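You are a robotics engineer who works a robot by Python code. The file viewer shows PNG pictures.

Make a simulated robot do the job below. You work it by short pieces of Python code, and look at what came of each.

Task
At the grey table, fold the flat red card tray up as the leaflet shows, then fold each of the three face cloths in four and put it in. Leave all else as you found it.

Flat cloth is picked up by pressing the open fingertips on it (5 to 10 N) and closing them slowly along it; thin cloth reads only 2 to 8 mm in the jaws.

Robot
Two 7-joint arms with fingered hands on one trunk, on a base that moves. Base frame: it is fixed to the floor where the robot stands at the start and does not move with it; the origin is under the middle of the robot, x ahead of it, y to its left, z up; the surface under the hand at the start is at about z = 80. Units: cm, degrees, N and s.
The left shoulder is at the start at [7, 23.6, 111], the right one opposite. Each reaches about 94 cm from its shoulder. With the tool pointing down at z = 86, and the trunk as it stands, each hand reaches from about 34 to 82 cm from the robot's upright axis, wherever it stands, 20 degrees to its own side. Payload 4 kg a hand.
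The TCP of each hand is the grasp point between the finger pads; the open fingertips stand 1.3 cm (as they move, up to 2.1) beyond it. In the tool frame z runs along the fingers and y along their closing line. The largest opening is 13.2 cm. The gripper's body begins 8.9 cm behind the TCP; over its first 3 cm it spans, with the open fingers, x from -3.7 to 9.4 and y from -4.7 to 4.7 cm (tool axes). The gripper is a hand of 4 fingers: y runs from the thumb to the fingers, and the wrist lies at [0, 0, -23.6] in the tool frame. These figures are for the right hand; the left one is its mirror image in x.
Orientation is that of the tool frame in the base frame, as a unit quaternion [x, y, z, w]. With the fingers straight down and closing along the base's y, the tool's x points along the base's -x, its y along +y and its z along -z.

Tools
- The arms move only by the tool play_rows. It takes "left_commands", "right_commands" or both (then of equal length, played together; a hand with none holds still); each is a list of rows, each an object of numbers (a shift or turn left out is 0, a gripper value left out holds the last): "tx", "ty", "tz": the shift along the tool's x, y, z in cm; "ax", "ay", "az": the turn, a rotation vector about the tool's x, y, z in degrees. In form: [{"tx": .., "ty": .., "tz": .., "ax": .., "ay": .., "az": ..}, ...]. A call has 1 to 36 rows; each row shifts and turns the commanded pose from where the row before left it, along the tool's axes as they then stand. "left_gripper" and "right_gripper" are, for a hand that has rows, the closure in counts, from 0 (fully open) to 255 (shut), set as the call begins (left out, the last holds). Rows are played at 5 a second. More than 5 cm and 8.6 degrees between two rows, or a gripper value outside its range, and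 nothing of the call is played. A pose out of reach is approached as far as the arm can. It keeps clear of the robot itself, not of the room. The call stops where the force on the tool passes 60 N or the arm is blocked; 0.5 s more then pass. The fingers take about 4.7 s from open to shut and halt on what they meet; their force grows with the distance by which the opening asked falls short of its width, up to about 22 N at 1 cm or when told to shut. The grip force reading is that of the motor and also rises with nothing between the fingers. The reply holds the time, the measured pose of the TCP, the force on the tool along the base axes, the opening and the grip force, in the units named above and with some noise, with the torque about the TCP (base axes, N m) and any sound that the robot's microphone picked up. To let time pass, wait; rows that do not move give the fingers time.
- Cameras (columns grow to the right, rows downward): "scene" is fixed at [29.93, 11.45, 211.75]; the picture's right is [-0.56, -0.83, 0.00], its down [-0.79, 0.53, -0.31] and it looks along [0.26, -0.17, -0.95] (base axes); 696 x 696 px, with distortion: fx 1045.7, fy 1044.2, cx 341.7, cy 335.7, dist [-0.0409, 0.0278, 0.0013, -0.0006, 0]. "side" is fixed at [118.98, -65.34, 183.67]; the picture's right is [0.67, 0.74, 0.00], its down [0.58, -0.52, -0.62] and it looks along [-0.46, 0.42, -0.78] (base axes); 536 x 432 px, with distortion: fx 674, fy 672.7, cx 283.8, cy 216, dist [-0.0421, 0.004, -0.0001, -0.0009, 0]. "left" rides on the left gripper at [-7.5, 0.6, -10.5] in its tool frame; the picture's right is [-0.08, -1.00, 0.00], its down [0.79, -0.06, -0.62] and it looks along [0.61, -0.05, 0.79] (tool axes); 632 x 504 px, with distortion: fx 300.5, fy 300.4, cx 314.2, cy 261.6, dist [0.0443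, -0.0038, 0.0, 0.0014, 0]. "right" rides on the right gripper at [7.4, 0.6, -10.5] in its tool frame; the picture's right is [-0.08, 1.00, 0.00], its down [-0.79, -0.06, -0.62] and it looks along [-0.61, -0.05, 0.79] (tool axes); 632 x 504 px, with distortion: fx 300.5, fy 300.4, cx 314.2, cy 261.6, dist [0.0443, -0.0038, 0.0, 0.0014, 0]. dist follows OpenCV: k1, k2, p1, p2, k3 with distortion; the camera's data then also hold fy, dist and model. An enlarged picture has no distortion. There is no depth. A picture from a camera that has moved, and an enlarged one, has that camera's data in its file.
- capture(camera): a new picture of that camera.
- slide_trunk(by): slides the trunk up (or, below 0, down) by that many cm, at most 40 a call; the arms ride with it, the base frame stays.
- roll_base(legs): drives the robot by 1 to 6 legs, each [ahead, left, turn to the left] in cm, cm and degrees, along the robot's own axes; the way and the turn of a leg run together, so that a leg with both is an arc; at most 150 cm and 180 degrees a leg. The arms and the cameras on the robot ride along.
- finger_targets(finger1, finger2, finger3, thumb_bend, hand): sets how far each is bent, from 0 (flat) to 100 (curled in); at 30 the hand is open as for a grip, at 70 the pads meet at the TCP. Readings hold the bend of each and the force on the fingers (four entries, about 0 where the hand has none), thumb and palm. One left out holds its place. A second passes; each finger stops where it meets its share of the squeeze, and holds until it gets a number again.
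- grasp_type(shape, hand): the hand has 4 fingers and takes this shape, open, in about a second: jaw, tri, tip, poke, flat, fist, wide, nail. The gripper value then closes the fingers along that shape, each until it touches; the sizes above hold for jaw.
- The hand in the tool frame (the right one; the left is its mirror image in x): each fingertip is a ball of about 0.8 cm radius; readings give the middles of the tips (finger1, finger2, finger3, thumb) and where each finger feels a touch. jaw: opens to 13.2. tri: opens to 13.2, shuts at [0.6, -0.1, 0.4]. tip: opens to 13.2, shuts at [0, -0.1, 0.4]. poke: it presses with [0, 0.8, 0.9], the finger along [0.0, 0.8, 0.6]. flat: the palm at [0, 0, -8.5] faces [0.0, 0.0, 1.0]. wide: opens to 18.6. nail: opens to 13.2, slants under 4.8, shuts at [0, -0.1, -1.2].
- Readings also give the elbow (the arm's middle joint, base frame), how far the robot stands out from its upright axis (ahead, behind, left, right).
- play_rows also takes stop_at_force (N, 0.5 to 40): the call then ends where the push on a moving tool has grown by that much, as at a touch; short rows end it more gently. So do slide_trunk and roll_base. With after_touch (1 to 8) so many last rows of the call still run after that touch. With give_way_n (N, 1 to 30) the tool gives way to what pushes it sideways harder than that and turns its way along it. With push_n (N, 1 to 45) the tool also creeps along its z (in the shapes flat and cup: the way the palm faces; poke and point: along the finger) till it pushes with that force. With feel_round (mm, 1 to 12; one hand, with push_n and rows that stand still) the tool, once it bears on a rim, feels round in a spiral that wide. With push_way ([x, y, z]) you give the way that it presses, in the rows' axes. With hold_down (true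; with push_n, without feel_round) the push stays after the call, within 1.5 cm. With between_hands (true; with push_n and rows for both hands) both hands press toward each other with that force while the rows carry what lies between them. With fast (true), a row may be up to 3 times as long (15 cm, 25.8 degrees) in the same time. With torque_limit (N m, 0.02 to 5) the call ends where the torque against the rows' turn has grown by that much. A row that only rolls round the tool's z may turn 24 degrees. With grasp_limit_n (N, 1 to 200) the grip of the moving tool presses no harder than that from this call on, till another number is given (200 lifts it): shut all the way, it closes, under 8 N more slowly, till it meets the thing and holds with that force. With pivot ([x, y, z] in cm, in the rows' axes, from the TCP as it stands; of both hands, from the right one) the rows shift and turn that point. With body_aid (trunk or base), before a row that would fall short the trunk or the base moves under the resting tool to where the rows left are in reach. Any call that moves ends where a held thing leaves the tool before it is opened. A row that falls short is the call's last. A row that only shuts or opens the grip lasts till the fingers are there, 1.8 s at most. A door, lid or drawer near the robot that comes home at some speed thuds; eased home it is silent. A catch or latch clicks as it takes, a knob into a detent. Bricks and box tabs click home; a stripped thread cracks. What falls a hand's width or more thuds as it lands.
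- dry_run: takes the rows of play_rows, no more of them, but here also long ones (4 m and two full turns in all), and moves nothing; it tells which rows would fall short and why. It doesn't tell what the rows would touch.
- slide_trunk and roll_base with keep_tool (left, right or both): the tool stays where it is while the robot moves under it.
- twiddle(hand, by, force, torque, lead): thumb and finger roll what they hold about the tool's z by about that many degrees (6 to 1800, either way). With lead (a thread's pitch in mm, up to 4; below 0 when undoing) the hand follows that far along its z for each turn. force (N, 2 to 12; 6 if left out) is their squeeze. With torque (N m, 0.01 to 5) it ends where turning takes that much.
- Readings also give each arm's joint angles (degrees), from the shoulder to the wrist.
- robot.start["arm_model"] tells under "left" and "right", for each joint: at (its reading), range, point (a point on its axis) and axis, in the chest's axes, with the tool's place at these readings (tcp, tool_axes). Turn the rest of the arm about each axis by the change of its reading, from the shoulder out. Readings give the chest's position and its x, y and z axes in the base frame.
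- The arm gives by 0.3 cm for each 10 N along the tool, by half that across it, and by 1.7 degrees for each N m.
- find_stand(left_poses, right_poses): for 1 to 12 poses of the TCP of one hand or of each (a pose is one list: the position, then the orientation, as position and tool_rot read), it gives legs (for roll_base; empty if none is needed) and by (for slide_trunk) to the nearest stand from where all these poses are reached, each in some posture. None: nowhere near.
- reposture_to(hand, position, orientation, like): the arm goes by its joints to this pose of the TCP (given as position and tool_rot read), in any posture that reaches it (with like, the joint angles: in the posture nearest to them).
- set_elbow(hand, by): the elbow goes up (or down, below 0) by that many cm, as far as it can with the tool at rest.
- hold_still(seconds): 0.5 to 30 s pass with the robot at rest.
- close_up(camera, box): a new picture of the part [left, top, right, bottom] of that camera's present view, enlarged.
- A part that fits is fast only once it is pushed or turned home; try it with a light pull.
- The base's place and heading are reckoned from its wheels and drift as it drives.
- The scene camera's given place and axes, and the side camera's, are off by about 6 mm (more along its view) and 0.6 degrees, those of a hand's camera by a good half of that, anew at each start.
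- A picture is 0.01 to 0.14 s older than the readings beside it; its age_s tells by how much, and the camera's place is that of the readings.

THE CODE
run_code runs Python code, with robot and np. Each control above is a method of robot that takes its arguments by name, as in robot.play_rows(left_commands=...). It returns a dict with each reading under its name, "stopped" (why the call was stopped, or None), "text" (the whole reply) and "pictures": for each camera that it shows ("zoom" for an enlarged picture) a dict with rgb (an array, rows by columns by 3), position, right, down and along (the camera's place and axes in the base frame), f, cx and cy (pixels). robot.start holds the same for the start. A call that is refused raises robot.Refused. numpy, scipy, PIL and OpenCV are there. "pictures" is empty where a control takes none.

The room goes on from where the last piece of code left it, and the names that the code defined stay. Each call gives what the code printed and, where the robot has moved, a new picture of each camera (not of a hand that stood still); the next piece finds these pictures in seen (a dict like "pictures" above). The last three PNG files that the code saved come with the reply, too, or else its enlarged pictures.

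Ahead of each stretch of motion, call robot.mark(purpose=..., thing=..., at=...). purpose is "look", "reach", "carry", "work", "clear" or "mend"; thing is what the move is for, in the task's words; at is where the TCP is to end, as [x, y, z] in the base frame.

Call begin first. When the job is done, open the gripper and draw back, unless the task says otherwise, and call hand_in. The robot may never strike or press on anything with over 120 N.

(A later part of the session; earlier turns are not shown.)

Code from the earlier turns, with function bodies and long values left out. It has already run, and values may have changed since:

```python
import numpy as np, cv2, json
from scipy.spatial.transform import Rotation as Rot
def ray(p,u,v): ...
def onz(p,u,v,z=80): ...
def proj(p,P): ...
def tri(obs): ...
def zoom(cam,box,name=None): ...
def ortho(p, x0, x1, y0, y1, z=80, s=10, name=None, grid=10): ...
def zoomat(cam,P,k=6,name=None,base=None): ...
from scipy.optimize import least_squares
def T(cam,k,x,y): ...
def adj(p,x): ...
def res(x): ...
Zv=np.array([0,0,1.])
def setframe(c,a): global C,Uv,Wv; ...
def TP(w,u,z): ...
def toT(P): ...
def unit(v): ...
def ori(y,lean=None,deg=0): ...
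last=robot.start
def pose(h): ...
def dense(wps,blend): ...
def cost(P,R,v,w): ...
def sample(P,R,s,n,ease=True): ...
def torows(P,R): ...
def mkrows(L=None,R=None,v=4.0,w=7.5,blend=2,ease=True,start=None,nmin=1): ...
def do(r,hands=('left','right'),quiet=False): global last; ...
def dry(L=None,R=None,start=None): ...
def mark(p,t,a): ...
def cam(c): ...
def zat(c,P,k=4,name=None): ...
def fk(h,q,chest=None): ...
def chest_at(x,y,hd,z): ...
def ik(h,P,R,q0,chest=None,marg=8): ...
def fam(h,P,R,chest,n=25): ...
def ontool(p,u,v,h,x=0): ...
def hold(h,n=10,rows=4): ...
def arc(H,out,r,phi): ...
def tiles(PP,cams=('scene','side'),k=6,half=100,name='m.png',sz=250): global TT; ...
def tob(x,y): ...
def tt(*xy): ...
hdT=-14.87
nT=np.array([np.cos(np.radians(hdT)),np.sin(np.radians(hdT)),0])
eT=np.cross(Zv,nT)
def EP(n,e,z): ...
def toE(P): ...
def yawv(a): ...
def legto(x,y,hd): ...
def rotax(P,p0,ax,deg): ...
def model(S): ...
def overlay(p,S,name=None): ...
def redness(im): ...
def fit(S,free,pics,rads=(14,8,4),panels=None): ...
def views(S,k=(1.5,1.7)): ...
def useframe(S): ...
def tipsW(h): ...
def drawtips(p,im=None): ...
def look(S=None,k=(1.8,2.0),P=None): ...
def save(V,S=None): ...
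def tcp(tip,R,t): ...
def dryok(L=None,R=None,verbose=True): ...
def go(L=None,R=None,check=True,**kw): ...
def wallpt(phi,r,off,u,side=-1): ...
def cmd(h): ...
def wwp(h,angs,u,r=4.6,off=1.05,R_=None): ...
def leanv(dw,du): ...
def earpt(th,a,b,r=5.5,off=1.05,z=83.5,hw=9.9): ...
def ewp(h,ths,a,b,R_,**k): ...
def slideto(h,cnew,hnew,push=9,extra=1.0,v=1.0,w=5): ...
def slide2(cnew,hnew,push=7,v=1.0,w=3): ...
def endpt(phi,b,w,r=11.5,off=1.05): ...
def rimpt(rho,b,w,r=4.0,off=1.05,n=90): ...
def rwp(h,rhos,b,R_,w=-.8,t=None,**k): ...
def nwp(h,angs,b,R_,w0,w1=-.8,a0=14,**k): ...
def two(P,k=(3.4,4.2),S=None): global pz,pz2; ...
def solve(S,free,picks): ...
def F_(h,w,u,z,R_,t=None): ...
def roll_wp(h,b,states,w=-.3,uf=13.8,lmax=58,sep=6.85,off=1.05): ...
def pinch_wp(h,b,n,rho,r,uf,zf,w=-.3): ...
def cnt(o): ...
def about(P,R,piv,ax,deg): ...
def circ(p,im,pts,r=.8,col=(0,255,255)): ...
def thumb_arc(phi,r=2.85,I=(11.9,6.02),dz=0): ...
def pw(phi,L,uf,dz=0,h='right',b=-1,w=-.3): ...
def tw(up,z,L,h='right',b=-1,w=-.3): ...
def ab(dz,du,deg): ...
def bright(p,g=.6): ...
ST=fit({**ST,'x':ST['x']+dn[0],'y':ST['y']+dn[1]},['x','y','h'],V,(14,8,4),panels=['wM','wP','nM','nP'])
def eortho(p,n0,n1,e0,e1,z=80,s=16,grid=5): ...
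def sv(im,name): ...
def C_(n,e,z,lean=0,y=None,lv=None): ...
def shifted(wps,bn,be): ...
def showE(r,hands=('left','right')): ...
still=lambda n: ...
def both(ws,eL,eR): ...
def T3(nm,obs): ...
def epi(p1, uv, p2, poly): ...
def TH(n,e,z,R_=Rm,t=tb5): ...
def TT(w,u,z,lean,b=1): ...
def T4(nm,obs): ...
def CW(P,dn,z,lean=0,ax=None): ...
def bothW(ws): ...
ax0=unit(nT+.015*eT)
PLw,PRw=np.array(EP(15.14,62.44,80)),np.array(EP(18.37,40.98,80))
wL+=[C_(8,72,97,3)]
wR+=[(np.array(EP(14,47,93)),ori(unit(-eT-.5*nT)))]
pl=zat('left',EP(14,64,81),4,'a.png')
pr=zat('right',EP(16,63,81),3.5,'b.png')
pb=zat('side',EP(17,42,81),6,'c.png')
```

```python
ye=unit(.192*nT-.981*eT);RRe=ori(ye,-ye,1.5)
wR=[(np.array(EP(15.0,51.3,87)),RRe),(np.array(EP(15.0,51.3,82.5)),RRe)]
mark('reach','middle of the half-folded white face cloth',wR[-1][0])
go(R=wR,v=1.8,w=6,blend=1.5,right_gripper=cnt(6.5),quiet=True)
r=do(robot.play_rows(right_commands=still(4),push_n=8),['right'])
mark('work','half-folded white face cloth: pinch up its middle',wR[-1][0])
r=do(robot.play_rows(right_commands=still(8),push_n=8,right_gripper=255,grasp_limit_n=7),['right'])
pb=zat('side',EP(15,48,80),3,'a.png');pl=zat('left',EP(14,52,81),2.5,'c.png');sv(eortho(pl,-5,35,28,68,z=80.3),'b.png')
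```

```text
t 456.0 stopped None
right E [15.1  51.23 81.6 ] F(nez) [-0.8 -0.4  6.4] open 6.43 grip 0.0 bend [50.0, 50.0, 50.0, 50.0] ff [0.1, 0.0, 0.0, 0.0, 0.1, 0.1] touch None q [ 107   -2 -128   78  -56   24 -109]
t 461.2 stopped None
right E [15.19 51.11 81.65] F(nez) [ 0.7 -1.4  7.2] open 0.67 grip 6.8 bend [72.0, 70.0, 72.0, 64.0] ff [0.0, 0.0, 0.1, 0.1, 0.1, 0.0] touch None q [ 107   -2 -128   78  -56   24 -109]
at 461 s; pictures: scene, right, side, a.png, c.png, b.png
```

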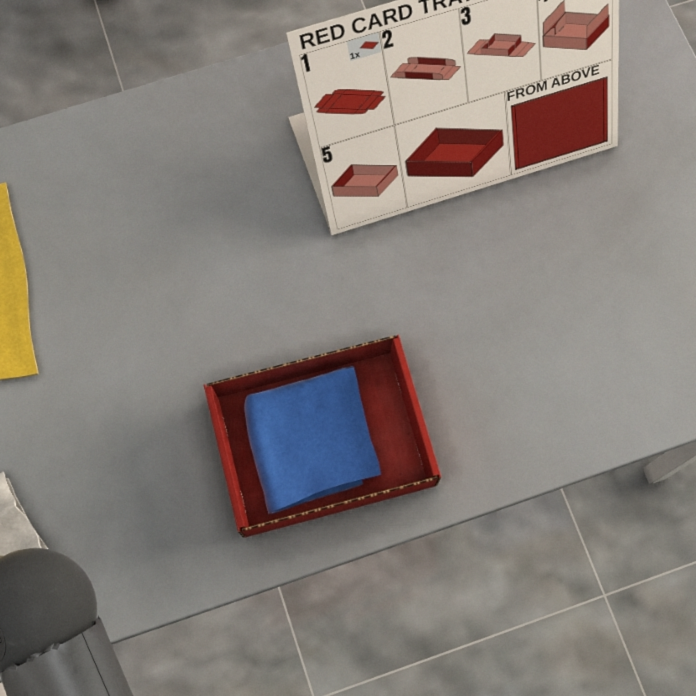

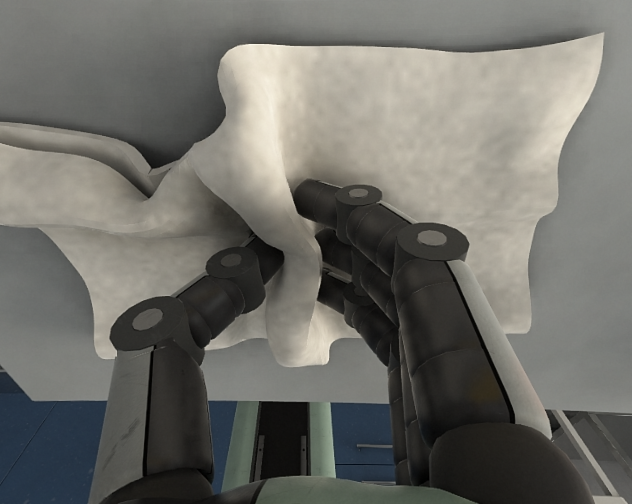

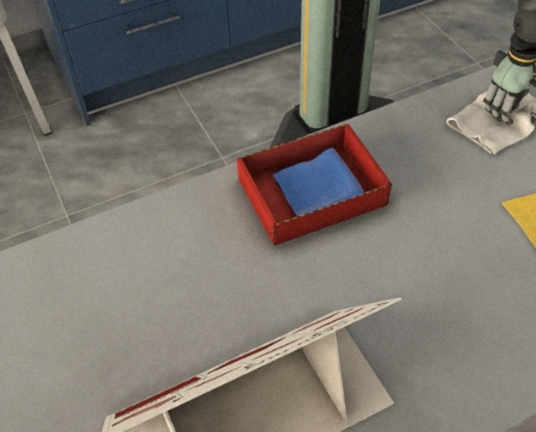

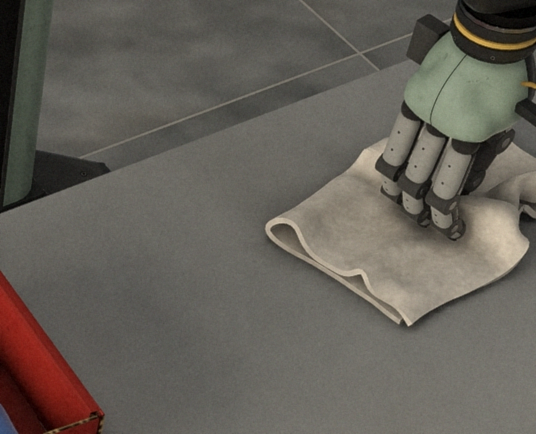

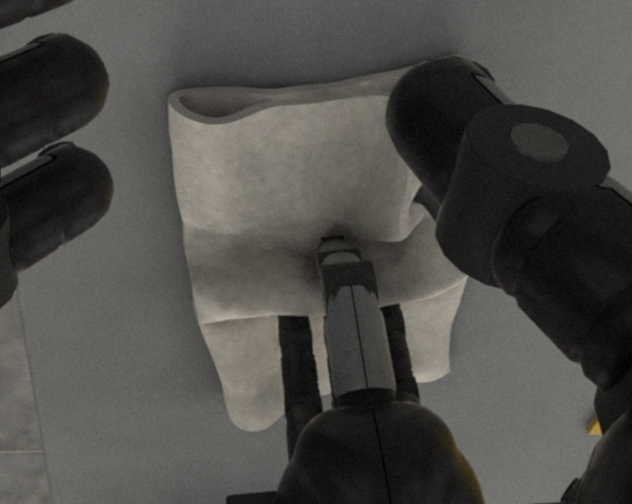

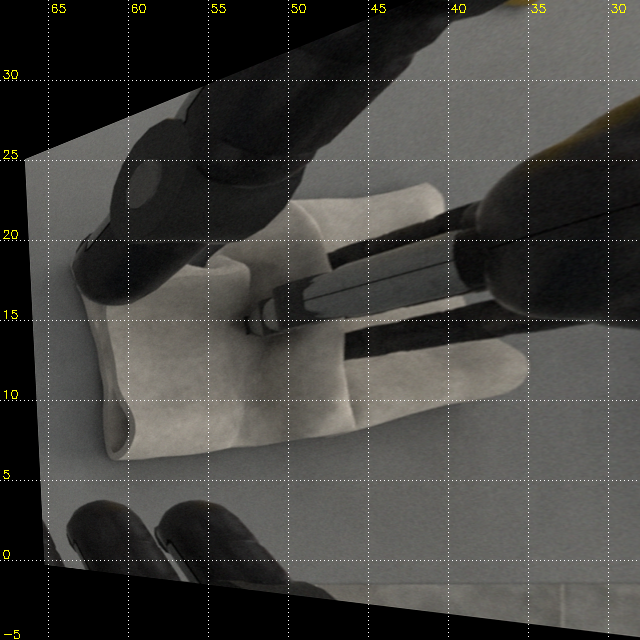

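```python
P,R=pose('right')
wR=[(P+8*Zv,R),(P+15*Zv-1.5*eT,R),(np.array(EP(15,41,101)),ori(-Uv))]
mark('carry','white face cloth, folded in four, to the red tray',TP(0,-3,85))
r=go(R=wR,v=1.6,w=5,blend=3,right_gripper=255,grasp_limit_n=20,start={'right':cmd('right')})
P=pose('right')[0]
pa=zat('side',P-7*Zv,3.2,'a.png');pr=zat('right',P-5*Zv,1.2,'b.png');pl=zat('left',P-9*Zv,2.5,'c.png')
```

```text
t 465.3 stopped None
right E [ 14.97  41.09 100.94] F(nez) [ 0.   0.2 -0.3] open 0.43 grip 20.2 bend [74.0, 70.0, 74.0, 65.0] ff [0.0, 0.0, 0.0, 0.1, 0.0, 0.0] touch None q [ 128   15 -123   89  -70   36 -107]
at 466 s; pictures: scene, right, side, a.png, b.png, c.png
```

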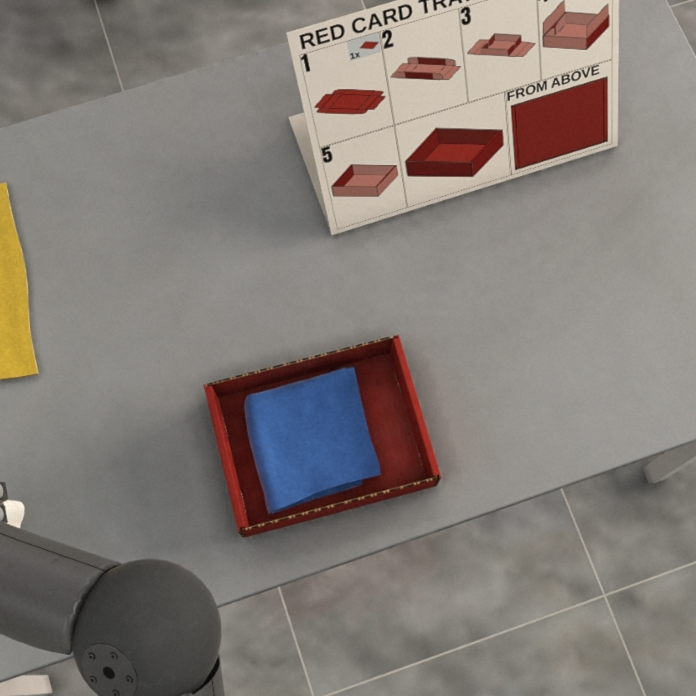

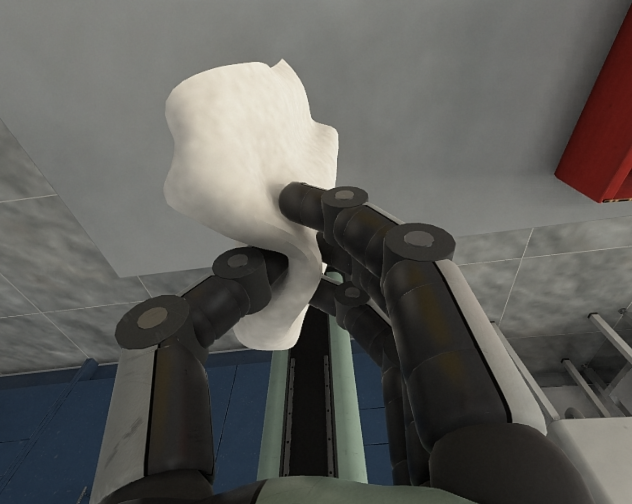

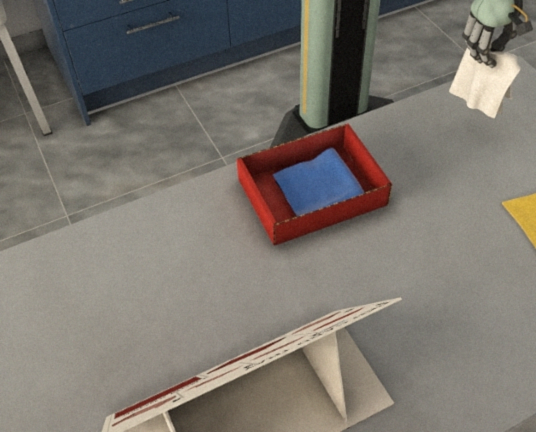

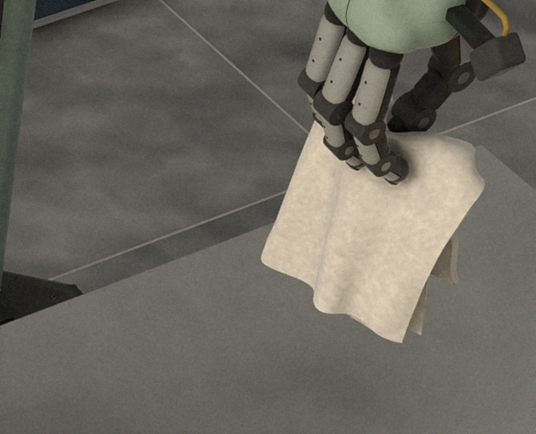

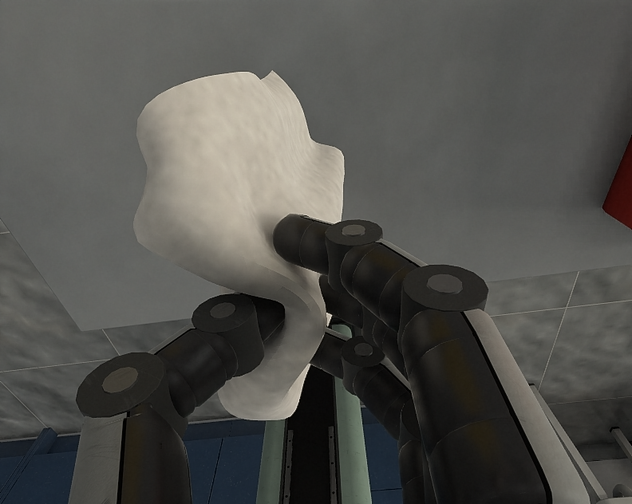

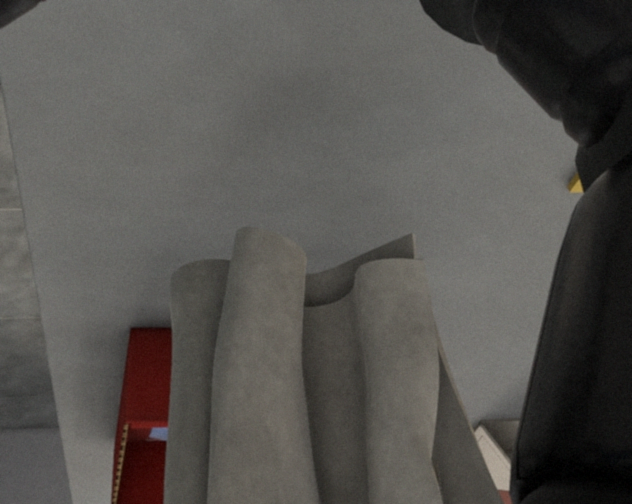

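```python
V=look(k=(2.4,2.8));ST=fit({**ST,'x':ST['x']+.3,'y':ST['y']+1},['x','y','h'],V,(14,8,4),panels=['wM','wP','nM','nP']);useframe(ST);print(toE([ST['x'],ST['y'],80]))
b=toE([*last['robot x, y, heading'][:2],0]);print(b,last['robot x, y, heading'])
B=EP(-42,24,0)
r=do(robot.roll_base(legs=[legto(B[0],B[1],hdT)]),['right'])
def trayoff(c,pts):
    p=cam(c);return p
pr=cam('right');pl=cam('left');sv(overlay(pr,ST),'a.png');sv(overlay(pl,ST),'b.png')
P=pose('right')[0];ps=zat('scene',P-3*Zv,4);sv(circ(ps,ps['rgb'].copy(),tipsW('right')),'c.png');print(toT(P))
```

```text
fit {'x': 56.12, 'y': -1.02, 'h': -18.53} n [42, 108] med 0.52
[15.41  1.17 80.  ]
[-41.88  50.27   0.  ] [13.35, 61.14, -13.9]
t 468.9 stopped None
right E [ 14.89  13.73 100.9 ] F(nez) [ 0.   0.3 -0.7] open 0.43 grip 19.9 bend [74.0, 70.0, 74.0, 65.0] ff [0.0, 0.0, 0.1, 0.1, 0.0, 0.0] touch None q [ 128   15 -123   89  -69   36 -107]
[ -1.31  12.51 100.9 ]
at 470 s; pictures: scene, right, left, side, a.png, b.png, c.png
```

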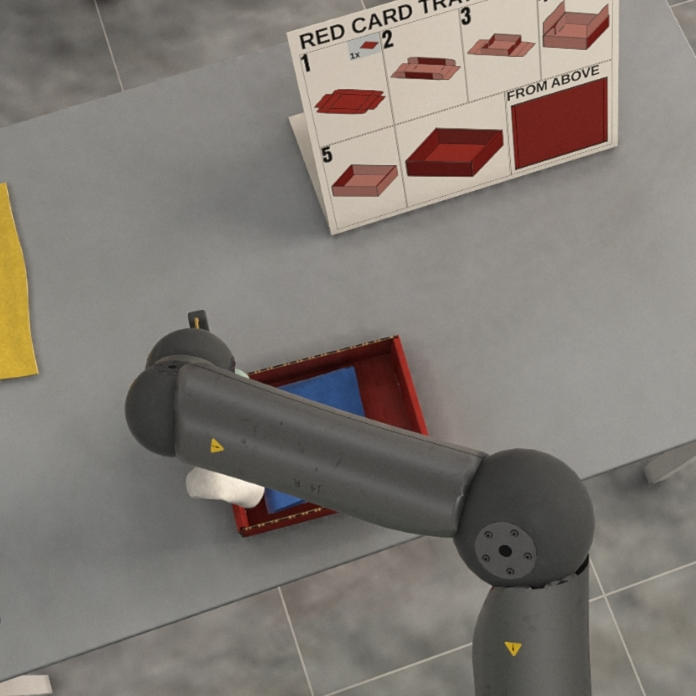

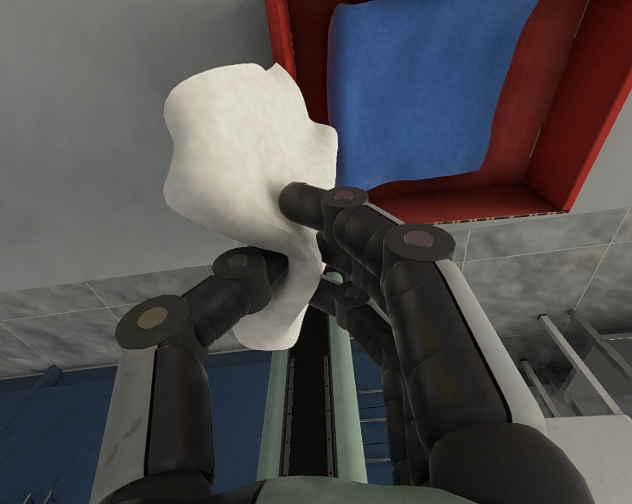

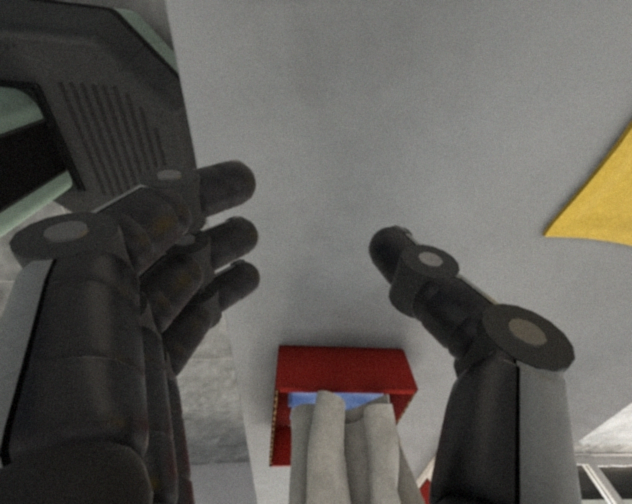

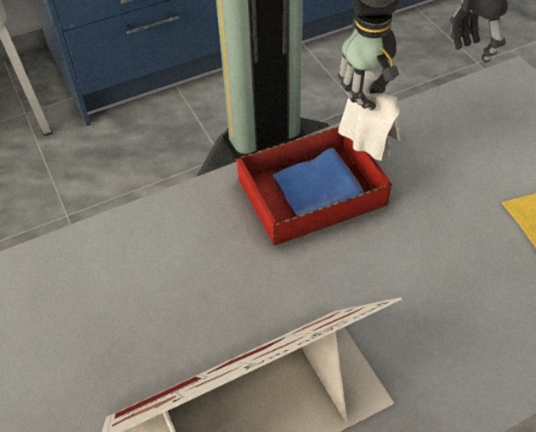

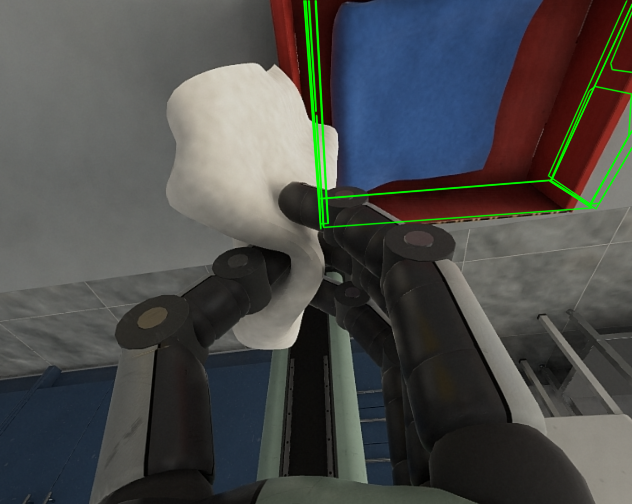

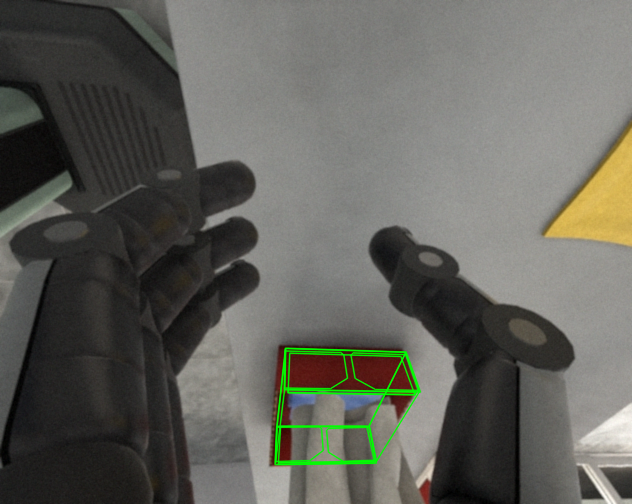

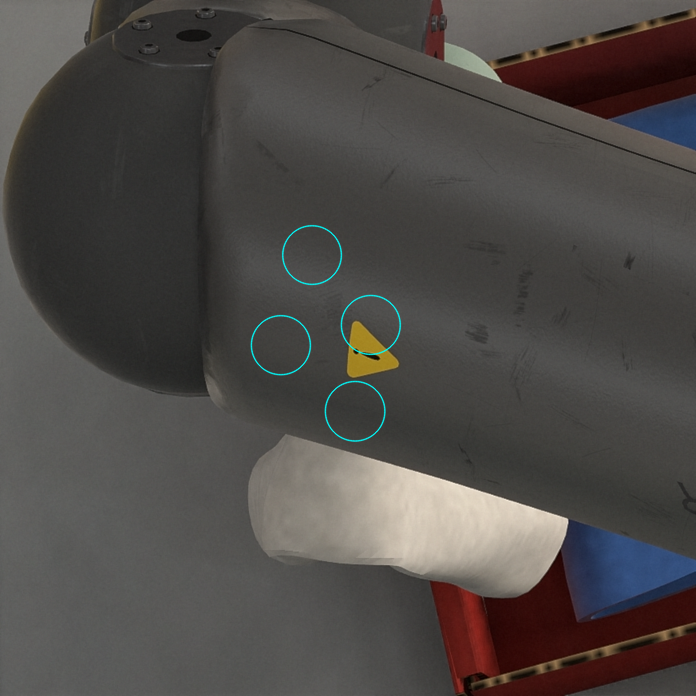

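```python
def tray_in(picks,x0):
    def f(x):
        R=Rot.from_euler('z',x[2],degrees=True)
        return np.concatenate([wt*(proj(p,R.apply([w,u,0])+[x[0],x[1],z])[0]-np.array(uv)) for p,(w,u,z),uv,wt in picks])
    s=least_squares(f,x0);print(np.round(s.fun,1));return s.x
xt=tray_in([(pr,(-9.35,-12.55,86.3),(571,211),1),(pr,(-9.15,-11.63,80),(526,185),1),
            (pl,(-9.35,12.55,79.8),(279,346),.5),(pl,(9.35,12.55,79.8),(404,349),.5),(pl,(9.35,12.55,86.3),(416,394),.5),(pl,(-9.35,12.55,86.3),(274,391),.5)],[ST['x'],ST['y'],ST['h']])
STt={**ST,'x':xt[0],'y':xt[1],'h':xt[2]};print(xt,toT([xt[0],xt[1],80]))
sv(overlay(pr,STt),'a.png')
DT=np.array([xt[0]-ST['x'],xt[1]-ST['y'],0])
pa=zat('side',pose('right')[0]-DT-7*Zv,4,'b.png')
```

```text
[ 3.6  3.3 -0.1  0.   0.5 -3.4  0.1 -3.3  1.5 -5.5  2.1 -4.9]
[ 56.05   0.84 -17.81] [-0.66  1.74 80.  ]
at 471 s; pictures: a.png, b.png
```

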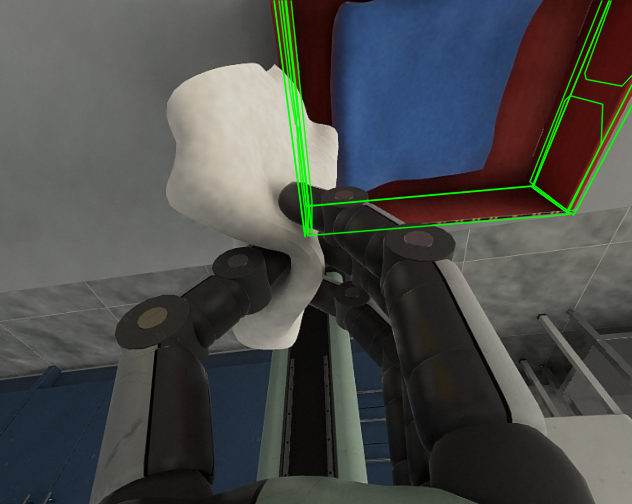

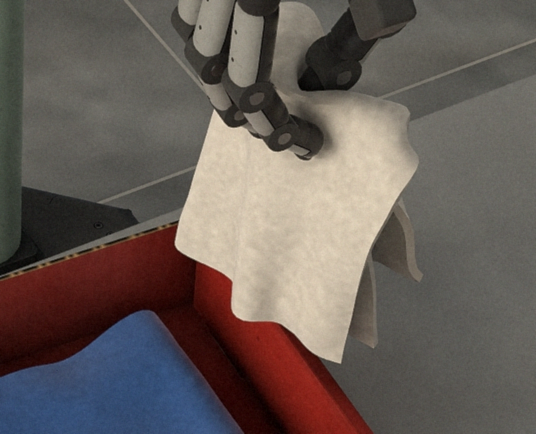

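```python
DT=-.6*Wv+2.0*Uv
def TR(w,u,z,lean): return (TP(w,u,z)+DT,ori(-Uv,-Uv,lean))
print(dryok(R=[TR(0,1,98.5,38),TR(0,7,92,38),TR(0,-4.5,85,18)]))
r=go(R=[TR(0,1,98.5,38)],v=1.6,w=5,tail=2)
P=pose('right')[0]-DT;print(toT(P))
pa=zat('side',P-7*Zv+3*Uv,3.4,'a.png');ps=zat('scene',P-7*Zv+3*Uv,3.6,'c.png');pl=zat('left',P+DT-9*Zv+3*Uv,3,'b.png')
```

```text
True
t 474.6 stopped None
right E [15.    4.01 98.39] F(nez) [ 1.2  0.3 -0.5] open 0.42 grip 20.3 bend [75.0, 71.0, 75.0, 65.0] ff [0.1, 0.0, 0.0, 0.0, 0.0, 0.0] touch None q [ 118   54 -120   98  -48   39 -120]
[ 0.01  0.82 98.39]
at 476 s; pictures: scene, right, side, a.png, c.png, b.png
```

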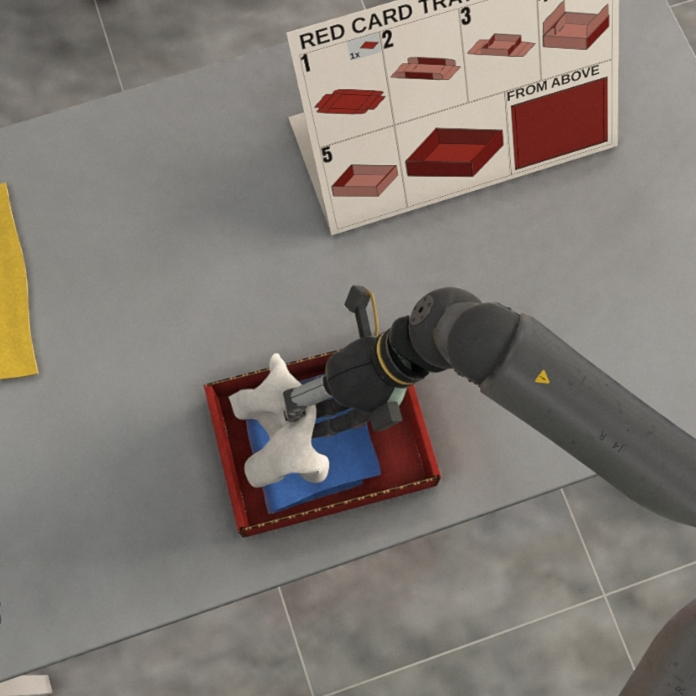

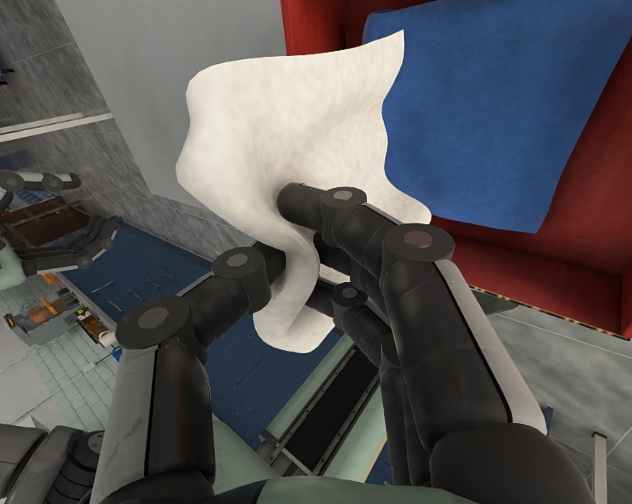

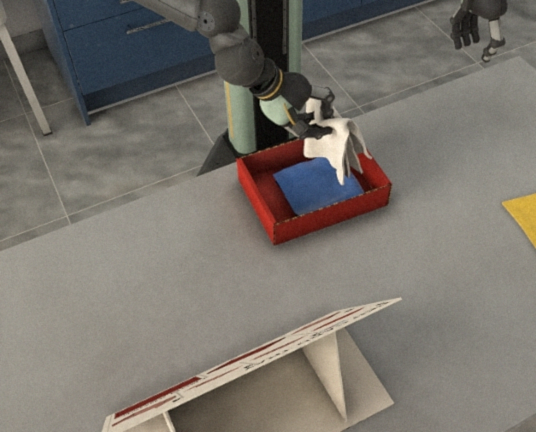

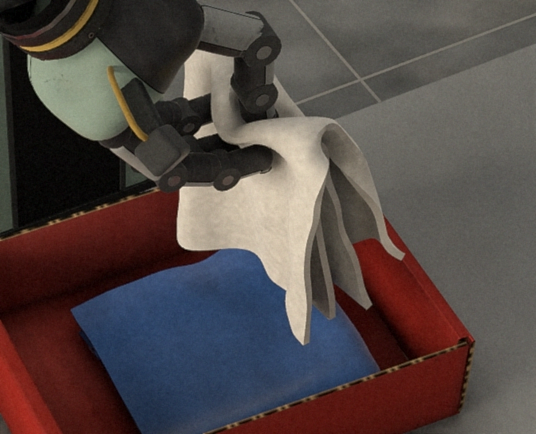

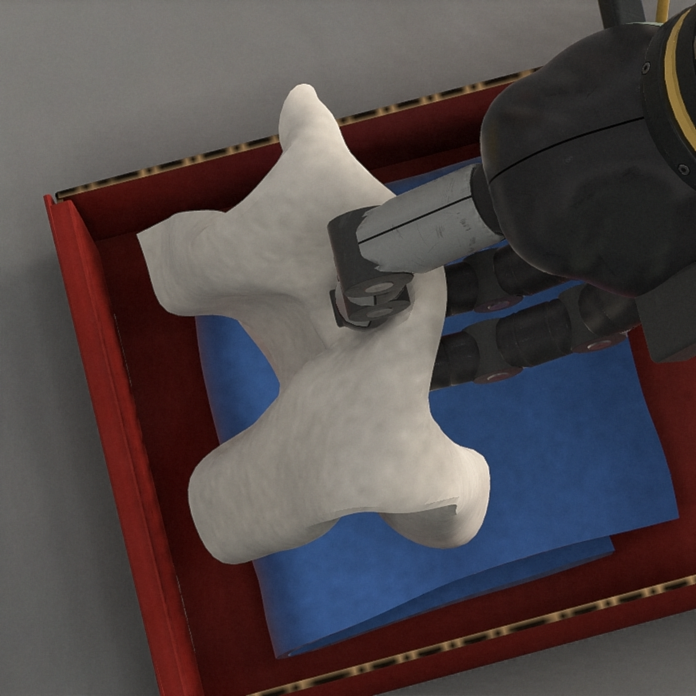

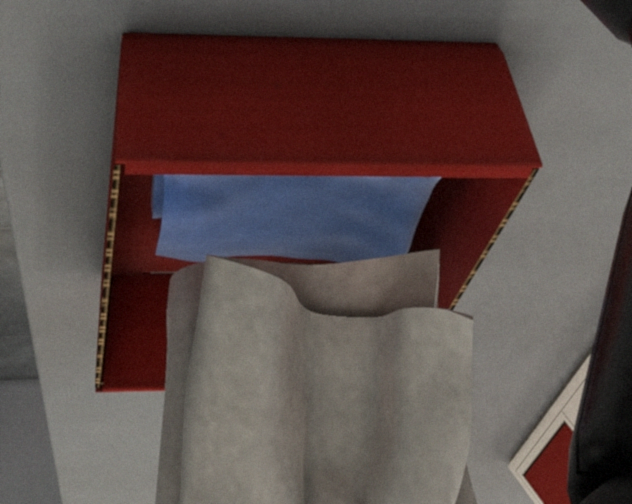

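```python
def told2true(p): 
    q=dict(p);q['position']=np.array(p['position'])-DT;return q
pr=told2true(cam('right'));plt=told2true(pl)
T4('trail T far corner',[(pa,404,258),(ps,138,233),(plt,473,319)])
T4('trail B far corner',[(pa,370,308),(plt,439,250)])
T4('trail tube end',[(ps,225,560),(plt,210,257)])
T4('lead tube end',[(pa,183,247),(ps,484,490),(pr,430,218)])
T4('lead far corner',[(pa,303,344),(pr,402,30)])
T4('ridge far',[(pa,328,128),(ps,303,85)])
T4('ridge near',[(pa,190,62),(ps,440,505)])
T4('blue loop',[(pa,235,250),(ps,277,655)])
```

```text
trail T far corner [ 5.57  9.32 91.76] [0.52 0.27 0.57]
trail B far corner [ 5.55  7.31 88.21] [0.47 0.47]
trail tube end [-5.52  9.42 89.8 ] [0.15 0.15]
lead tube end [-4.59  0.49 85.85] [0.27 0.11 0.37]
lead far corner [ 6.7   2.81 87.86] [0.09 0.09]
ridge far [  5.61   3.46 103.22] [0.33 0.33]
ridge near [-7.04  2.19 97.95] [0.12 0.12]
blue loop [-7.77  7.58 79.91] [1.45 1.45]
at 476 s; pictures: none, as the robot has not moved
```

```python
wR=[TR(0,7.3,98.0,38),TR(0,7.6,94.0,38),TR(0,4.6,92.8,38),TR(0,1.2,91.3,35),TR(0,-1.8,89.2,28)]
r=go(R=wR,v=1.0,w=3,blend=1.2)
pa=zat('side',TP(0,2,85),3.4,'a.png');ps=zat('scene',TP(0,2,85),3.6,'c.png');pl=zat('left',TP(0,4,85)+DT,3,'b.png')
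```

```text
t 481.5 stopped None
right E [14.82  1.43 89.21] F(nez) [ 0.8  0.1 -0.5] open 0.35 grip 19.7 bend [75.0, 70.0, 74.0, 65.0] ff [0.0, 0.0, 0.0, 0.0, 0.0, 0.0] touch None q [ 113   51 -125   96  -48   30 -124]
at 482 s; pictures: scene, right, side, a.png, c.png, b.png
```

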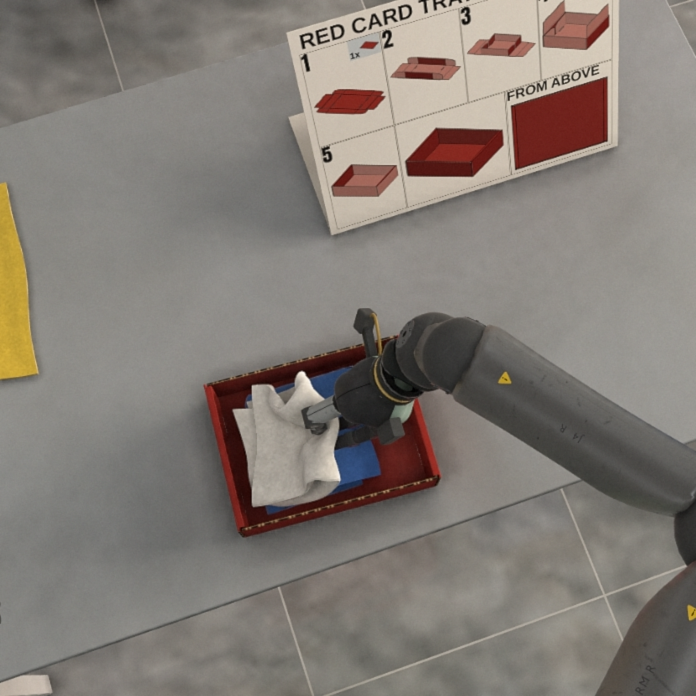

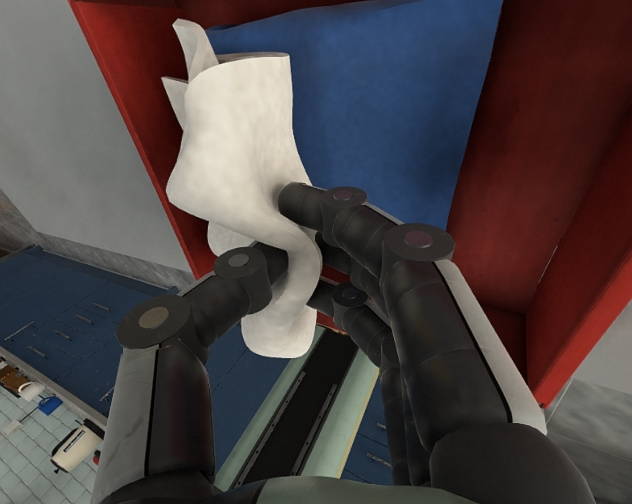

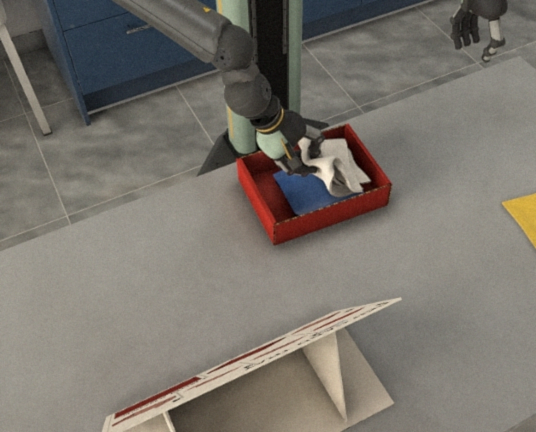

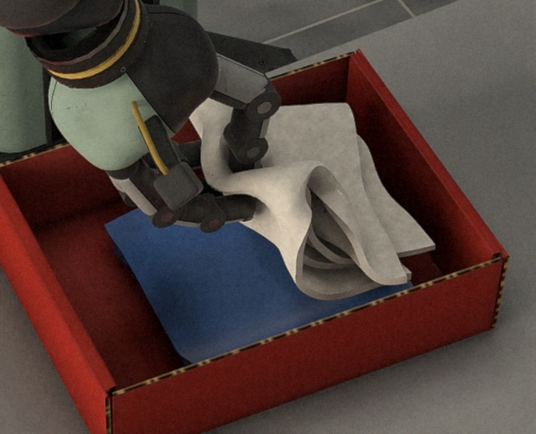

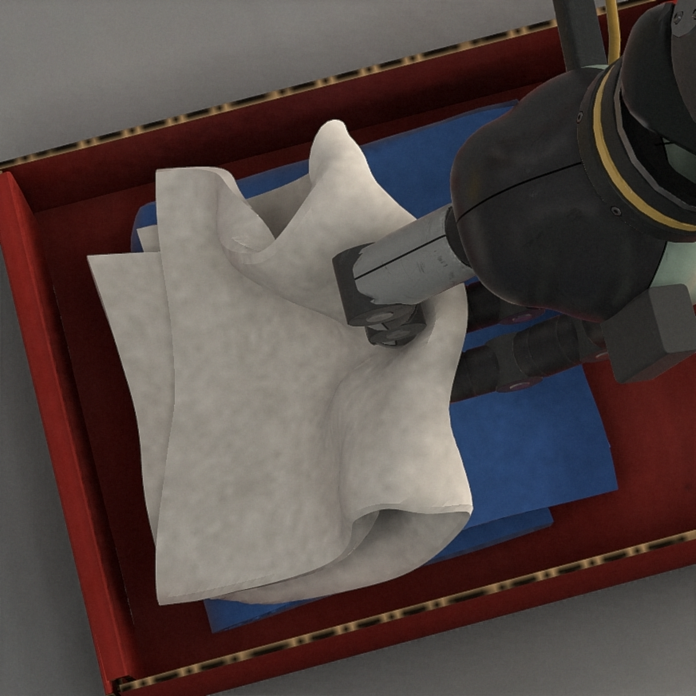

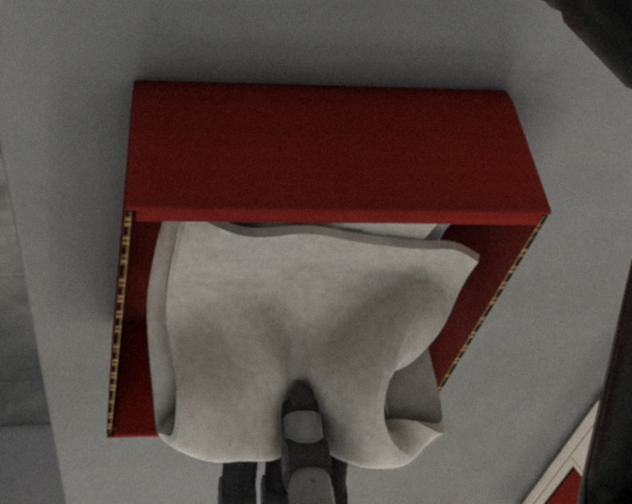

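```python
r=go(R=[TR(0,-3.6,87.3,22),TR(0,-4.9,85.7,15)],v=.7,w=3,blend=.8)
mark('clear','white face cloth',TP(0,-6,94)+DT)
r=go(R=[TR(0,-5.1,85.9,8)],v=.1,w=1.5,ease=False,right_gripper=cnt(4.2),tail=2)
pa=zat('side',TP(0,0,85),3.4,'a.png');ps=zat('scene',TP(0,0,85),3.4,'c.png')
```

```text
t 483.7 stopped None
right E [14.59 -1.68 85.75] F(nez) [0.5 0.5 0.2] open 0.34 grip 19.8 bend [74.0, 69.0, 74.0, 65.0] ff [0.0, 0.0, 0.1, 0.0, 0.1, 0.0] touch None q [ 111   46 -125   95  -57   22 -126]
t 485.3 stopped None
right E [14.62 -1.84 85.91] F(nez) [ 0.1 -0.2  0. ] open 4.24 grip 0.3 bend [57.0, 57.0, 57.0, 57.0] ff [0.1, 0.0, 0.1, 0.1, 0.0, 0.0] touch None q [ 113   42 -126   96  -61   19 -123]
at 485 s; pictures: scene, right, side, a.png, c.png
```

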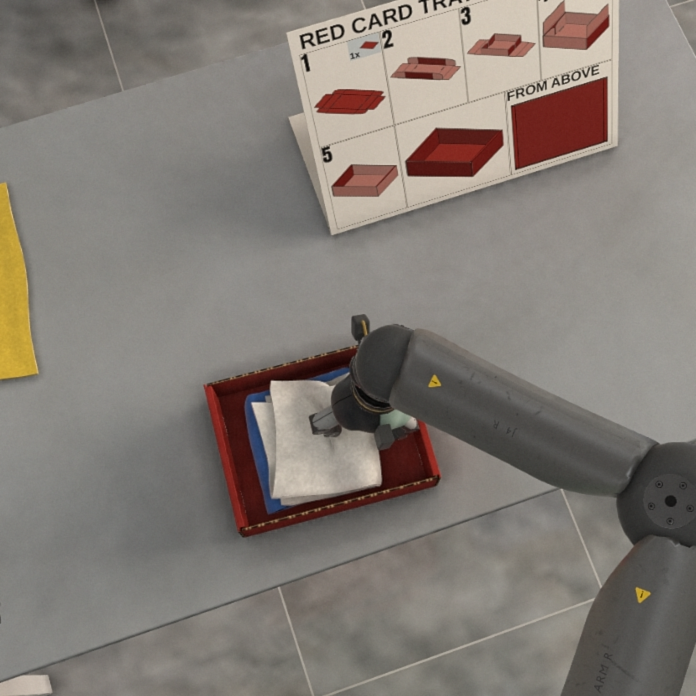

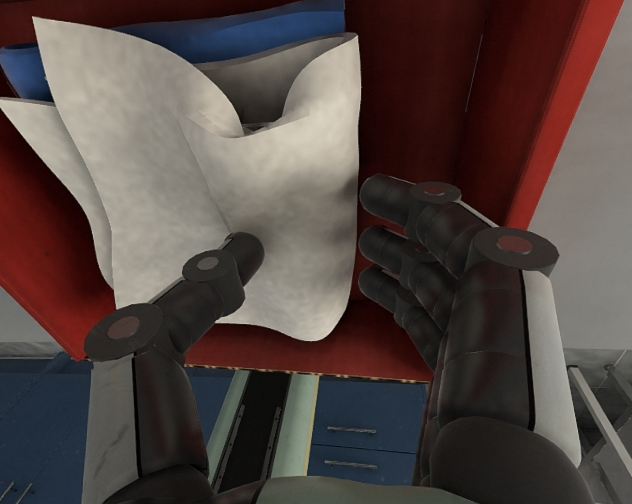

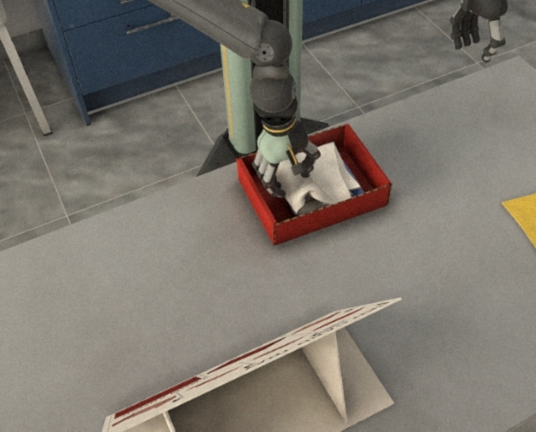

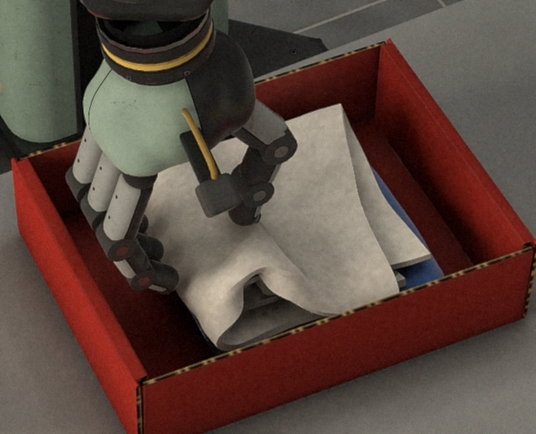

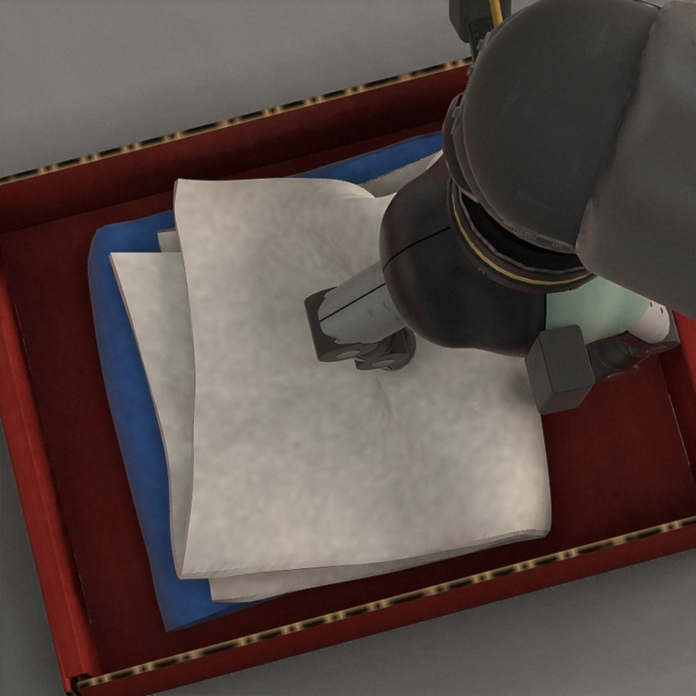

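```python
pr=told2true(cam('right'))
T4('hump crest',[(pa,258,272),(pr,243,137)])
T4('T corner',[(pa,398,292),(ps,177,180),(pr,32,17)])
T4('B corner',[(pa,432,257),(ps,111,253),(pr,0,98)])
T4('crease far',[(pa,219,350),(pr,358,34)])
T4('tube end',[(pa,341,104),(ps,181,577)])
print([toT(t-DT) for t in tipsW('right')])
```

```text
hump crest [ 4.78 -3.09 86.61] [0.12 0.12]
T corner [ 7.99  4.4  84.4 ] [0.27 0.14 0.32]
B corner [ 5.95  7.6  84.17] [0.11 0.1  0.13]
crease far [ 7.06 -6.59 84.05] [0.16 0.16]
tube end [-6.47  7.89 85.29] [0.02 0.02]
[array([ 2.3 , -7.88, 85.  ]), array([ 0.05, -7.85, 85.05]), array([-2.34, -7.82, 84.99]), array([ 0.06, -1.97, 86.09])]
at 485 s; pictures: none, as the robot has not moved
```

```python
Rs=ori(-Uv,-Uv,-22);tb4=np.array([0,-3.1,.3])
def TS(w,u,z,R_=Rs): return (tcp(TP(w,u,z)+DT,R_,tb4),R_)
mark('work','white face cloth: smooth the top layer',TS(4.3,4.2,85.3)[0])
wR=[TR(1,-5.6,88.8,2),TS(5.4,0,87.8),TS(5.6,.4,85.1),TS(4.3,4.2,85.2),TS(4,5,88.5)]
r=go(R=wR,v=.9,w=5,blend=.7)
pa=zat('side',TP(0,0,85),3.4,'a.png');ps=zat('scene',TP(0,0,85),3.4,'c.png')
```

```text
t 490.7 stopped None
right E [19.03  5.03 89.77] F(nez) [-0.   0.1  0. ] open 4.24 grip 0.2 bend [57.0, 57.0, 57.0, 57.0] ff [0.0, 0.0, 0.0, 0.0, 0.0, 0.0] touch None q [ 113    3 -134   72  -78   26 -117]
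at 491 s; pictures: scene, right, side, a.png, c.png
```

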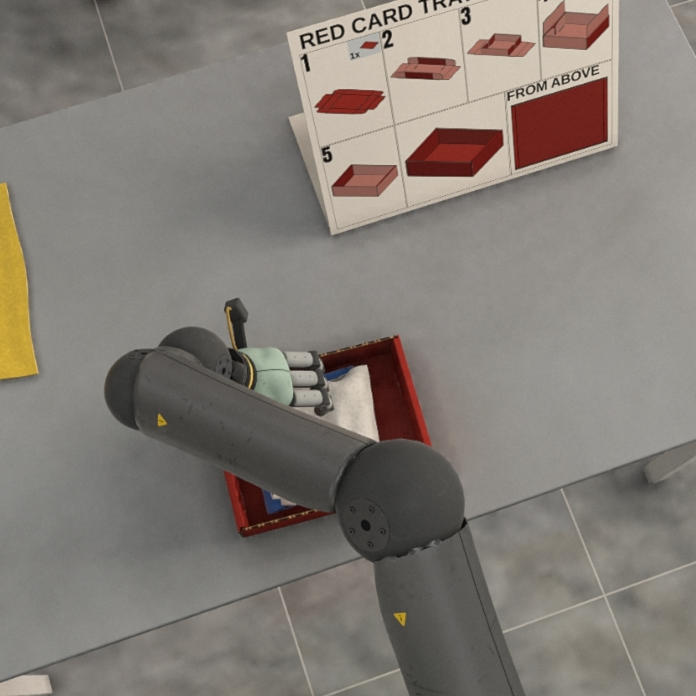

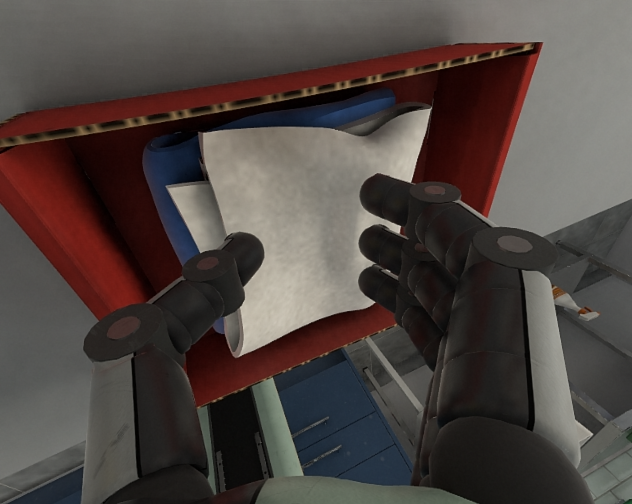

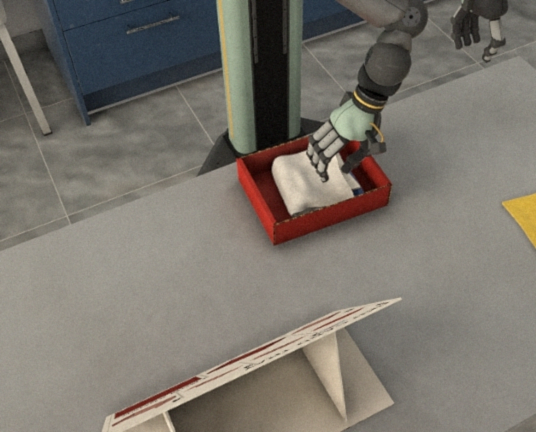

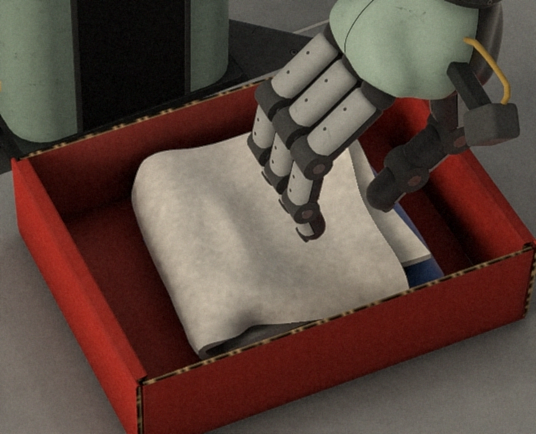

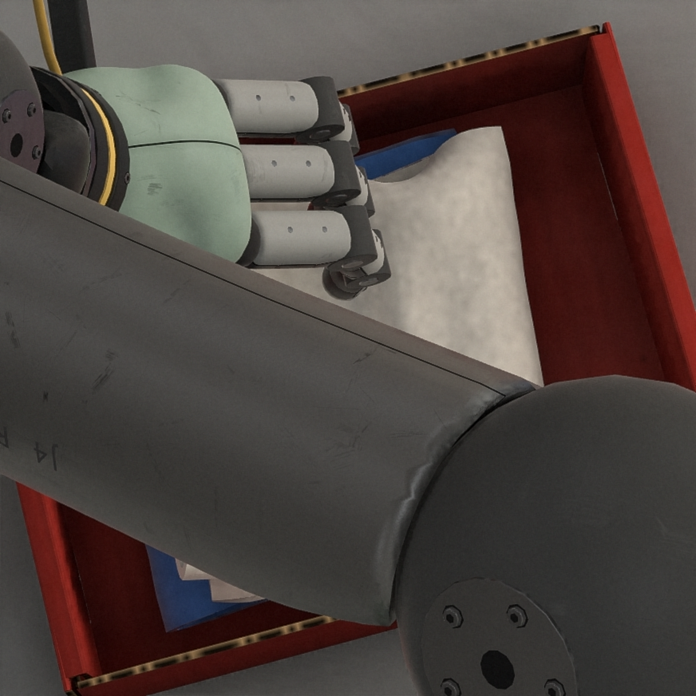

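```python
bn,be=-19.8,37
Lp=shifted([C_(47,59.5,95)],bn,be);Rp=shifted([C_(46,37.5,95)],bn,be)
print(dryok(L=Lp+shifted([C_(52.5,59.5,81.3),C_(52.5,59.5,95),C_(37,59.5,83,28)],bn,be),R=Rp+shifted([C_(51,37.5,81.3),C_(51,37.5,95),C_(36,37.5,83,28)],bn,be)))
print(toE(Lp[0][0]),toE(Rp[0][0]))
```

```text
['left hand would fall short: row 3 (row 3: joint 3 at its end (1 is at the shoulder); short by 1.2 cm and 0.0 degrees; another posture of the arm reaches the last pose; with body_aid the robot looks for a place from which the rows are in reach)', 'right hand would fall short: row 2, 3 (row 2: joint 3 at its end (1 is at the shoulder); short by 6.1 cm and 0.0 degrees; another posture of the arm reaches the last pose; with body_aid the robot looks for a place from which the rows are in reach)']
False
[24.75 45.72 95.  ] [23.75 23.72 95.  ]
at 491 s; pictures: scene, side
```

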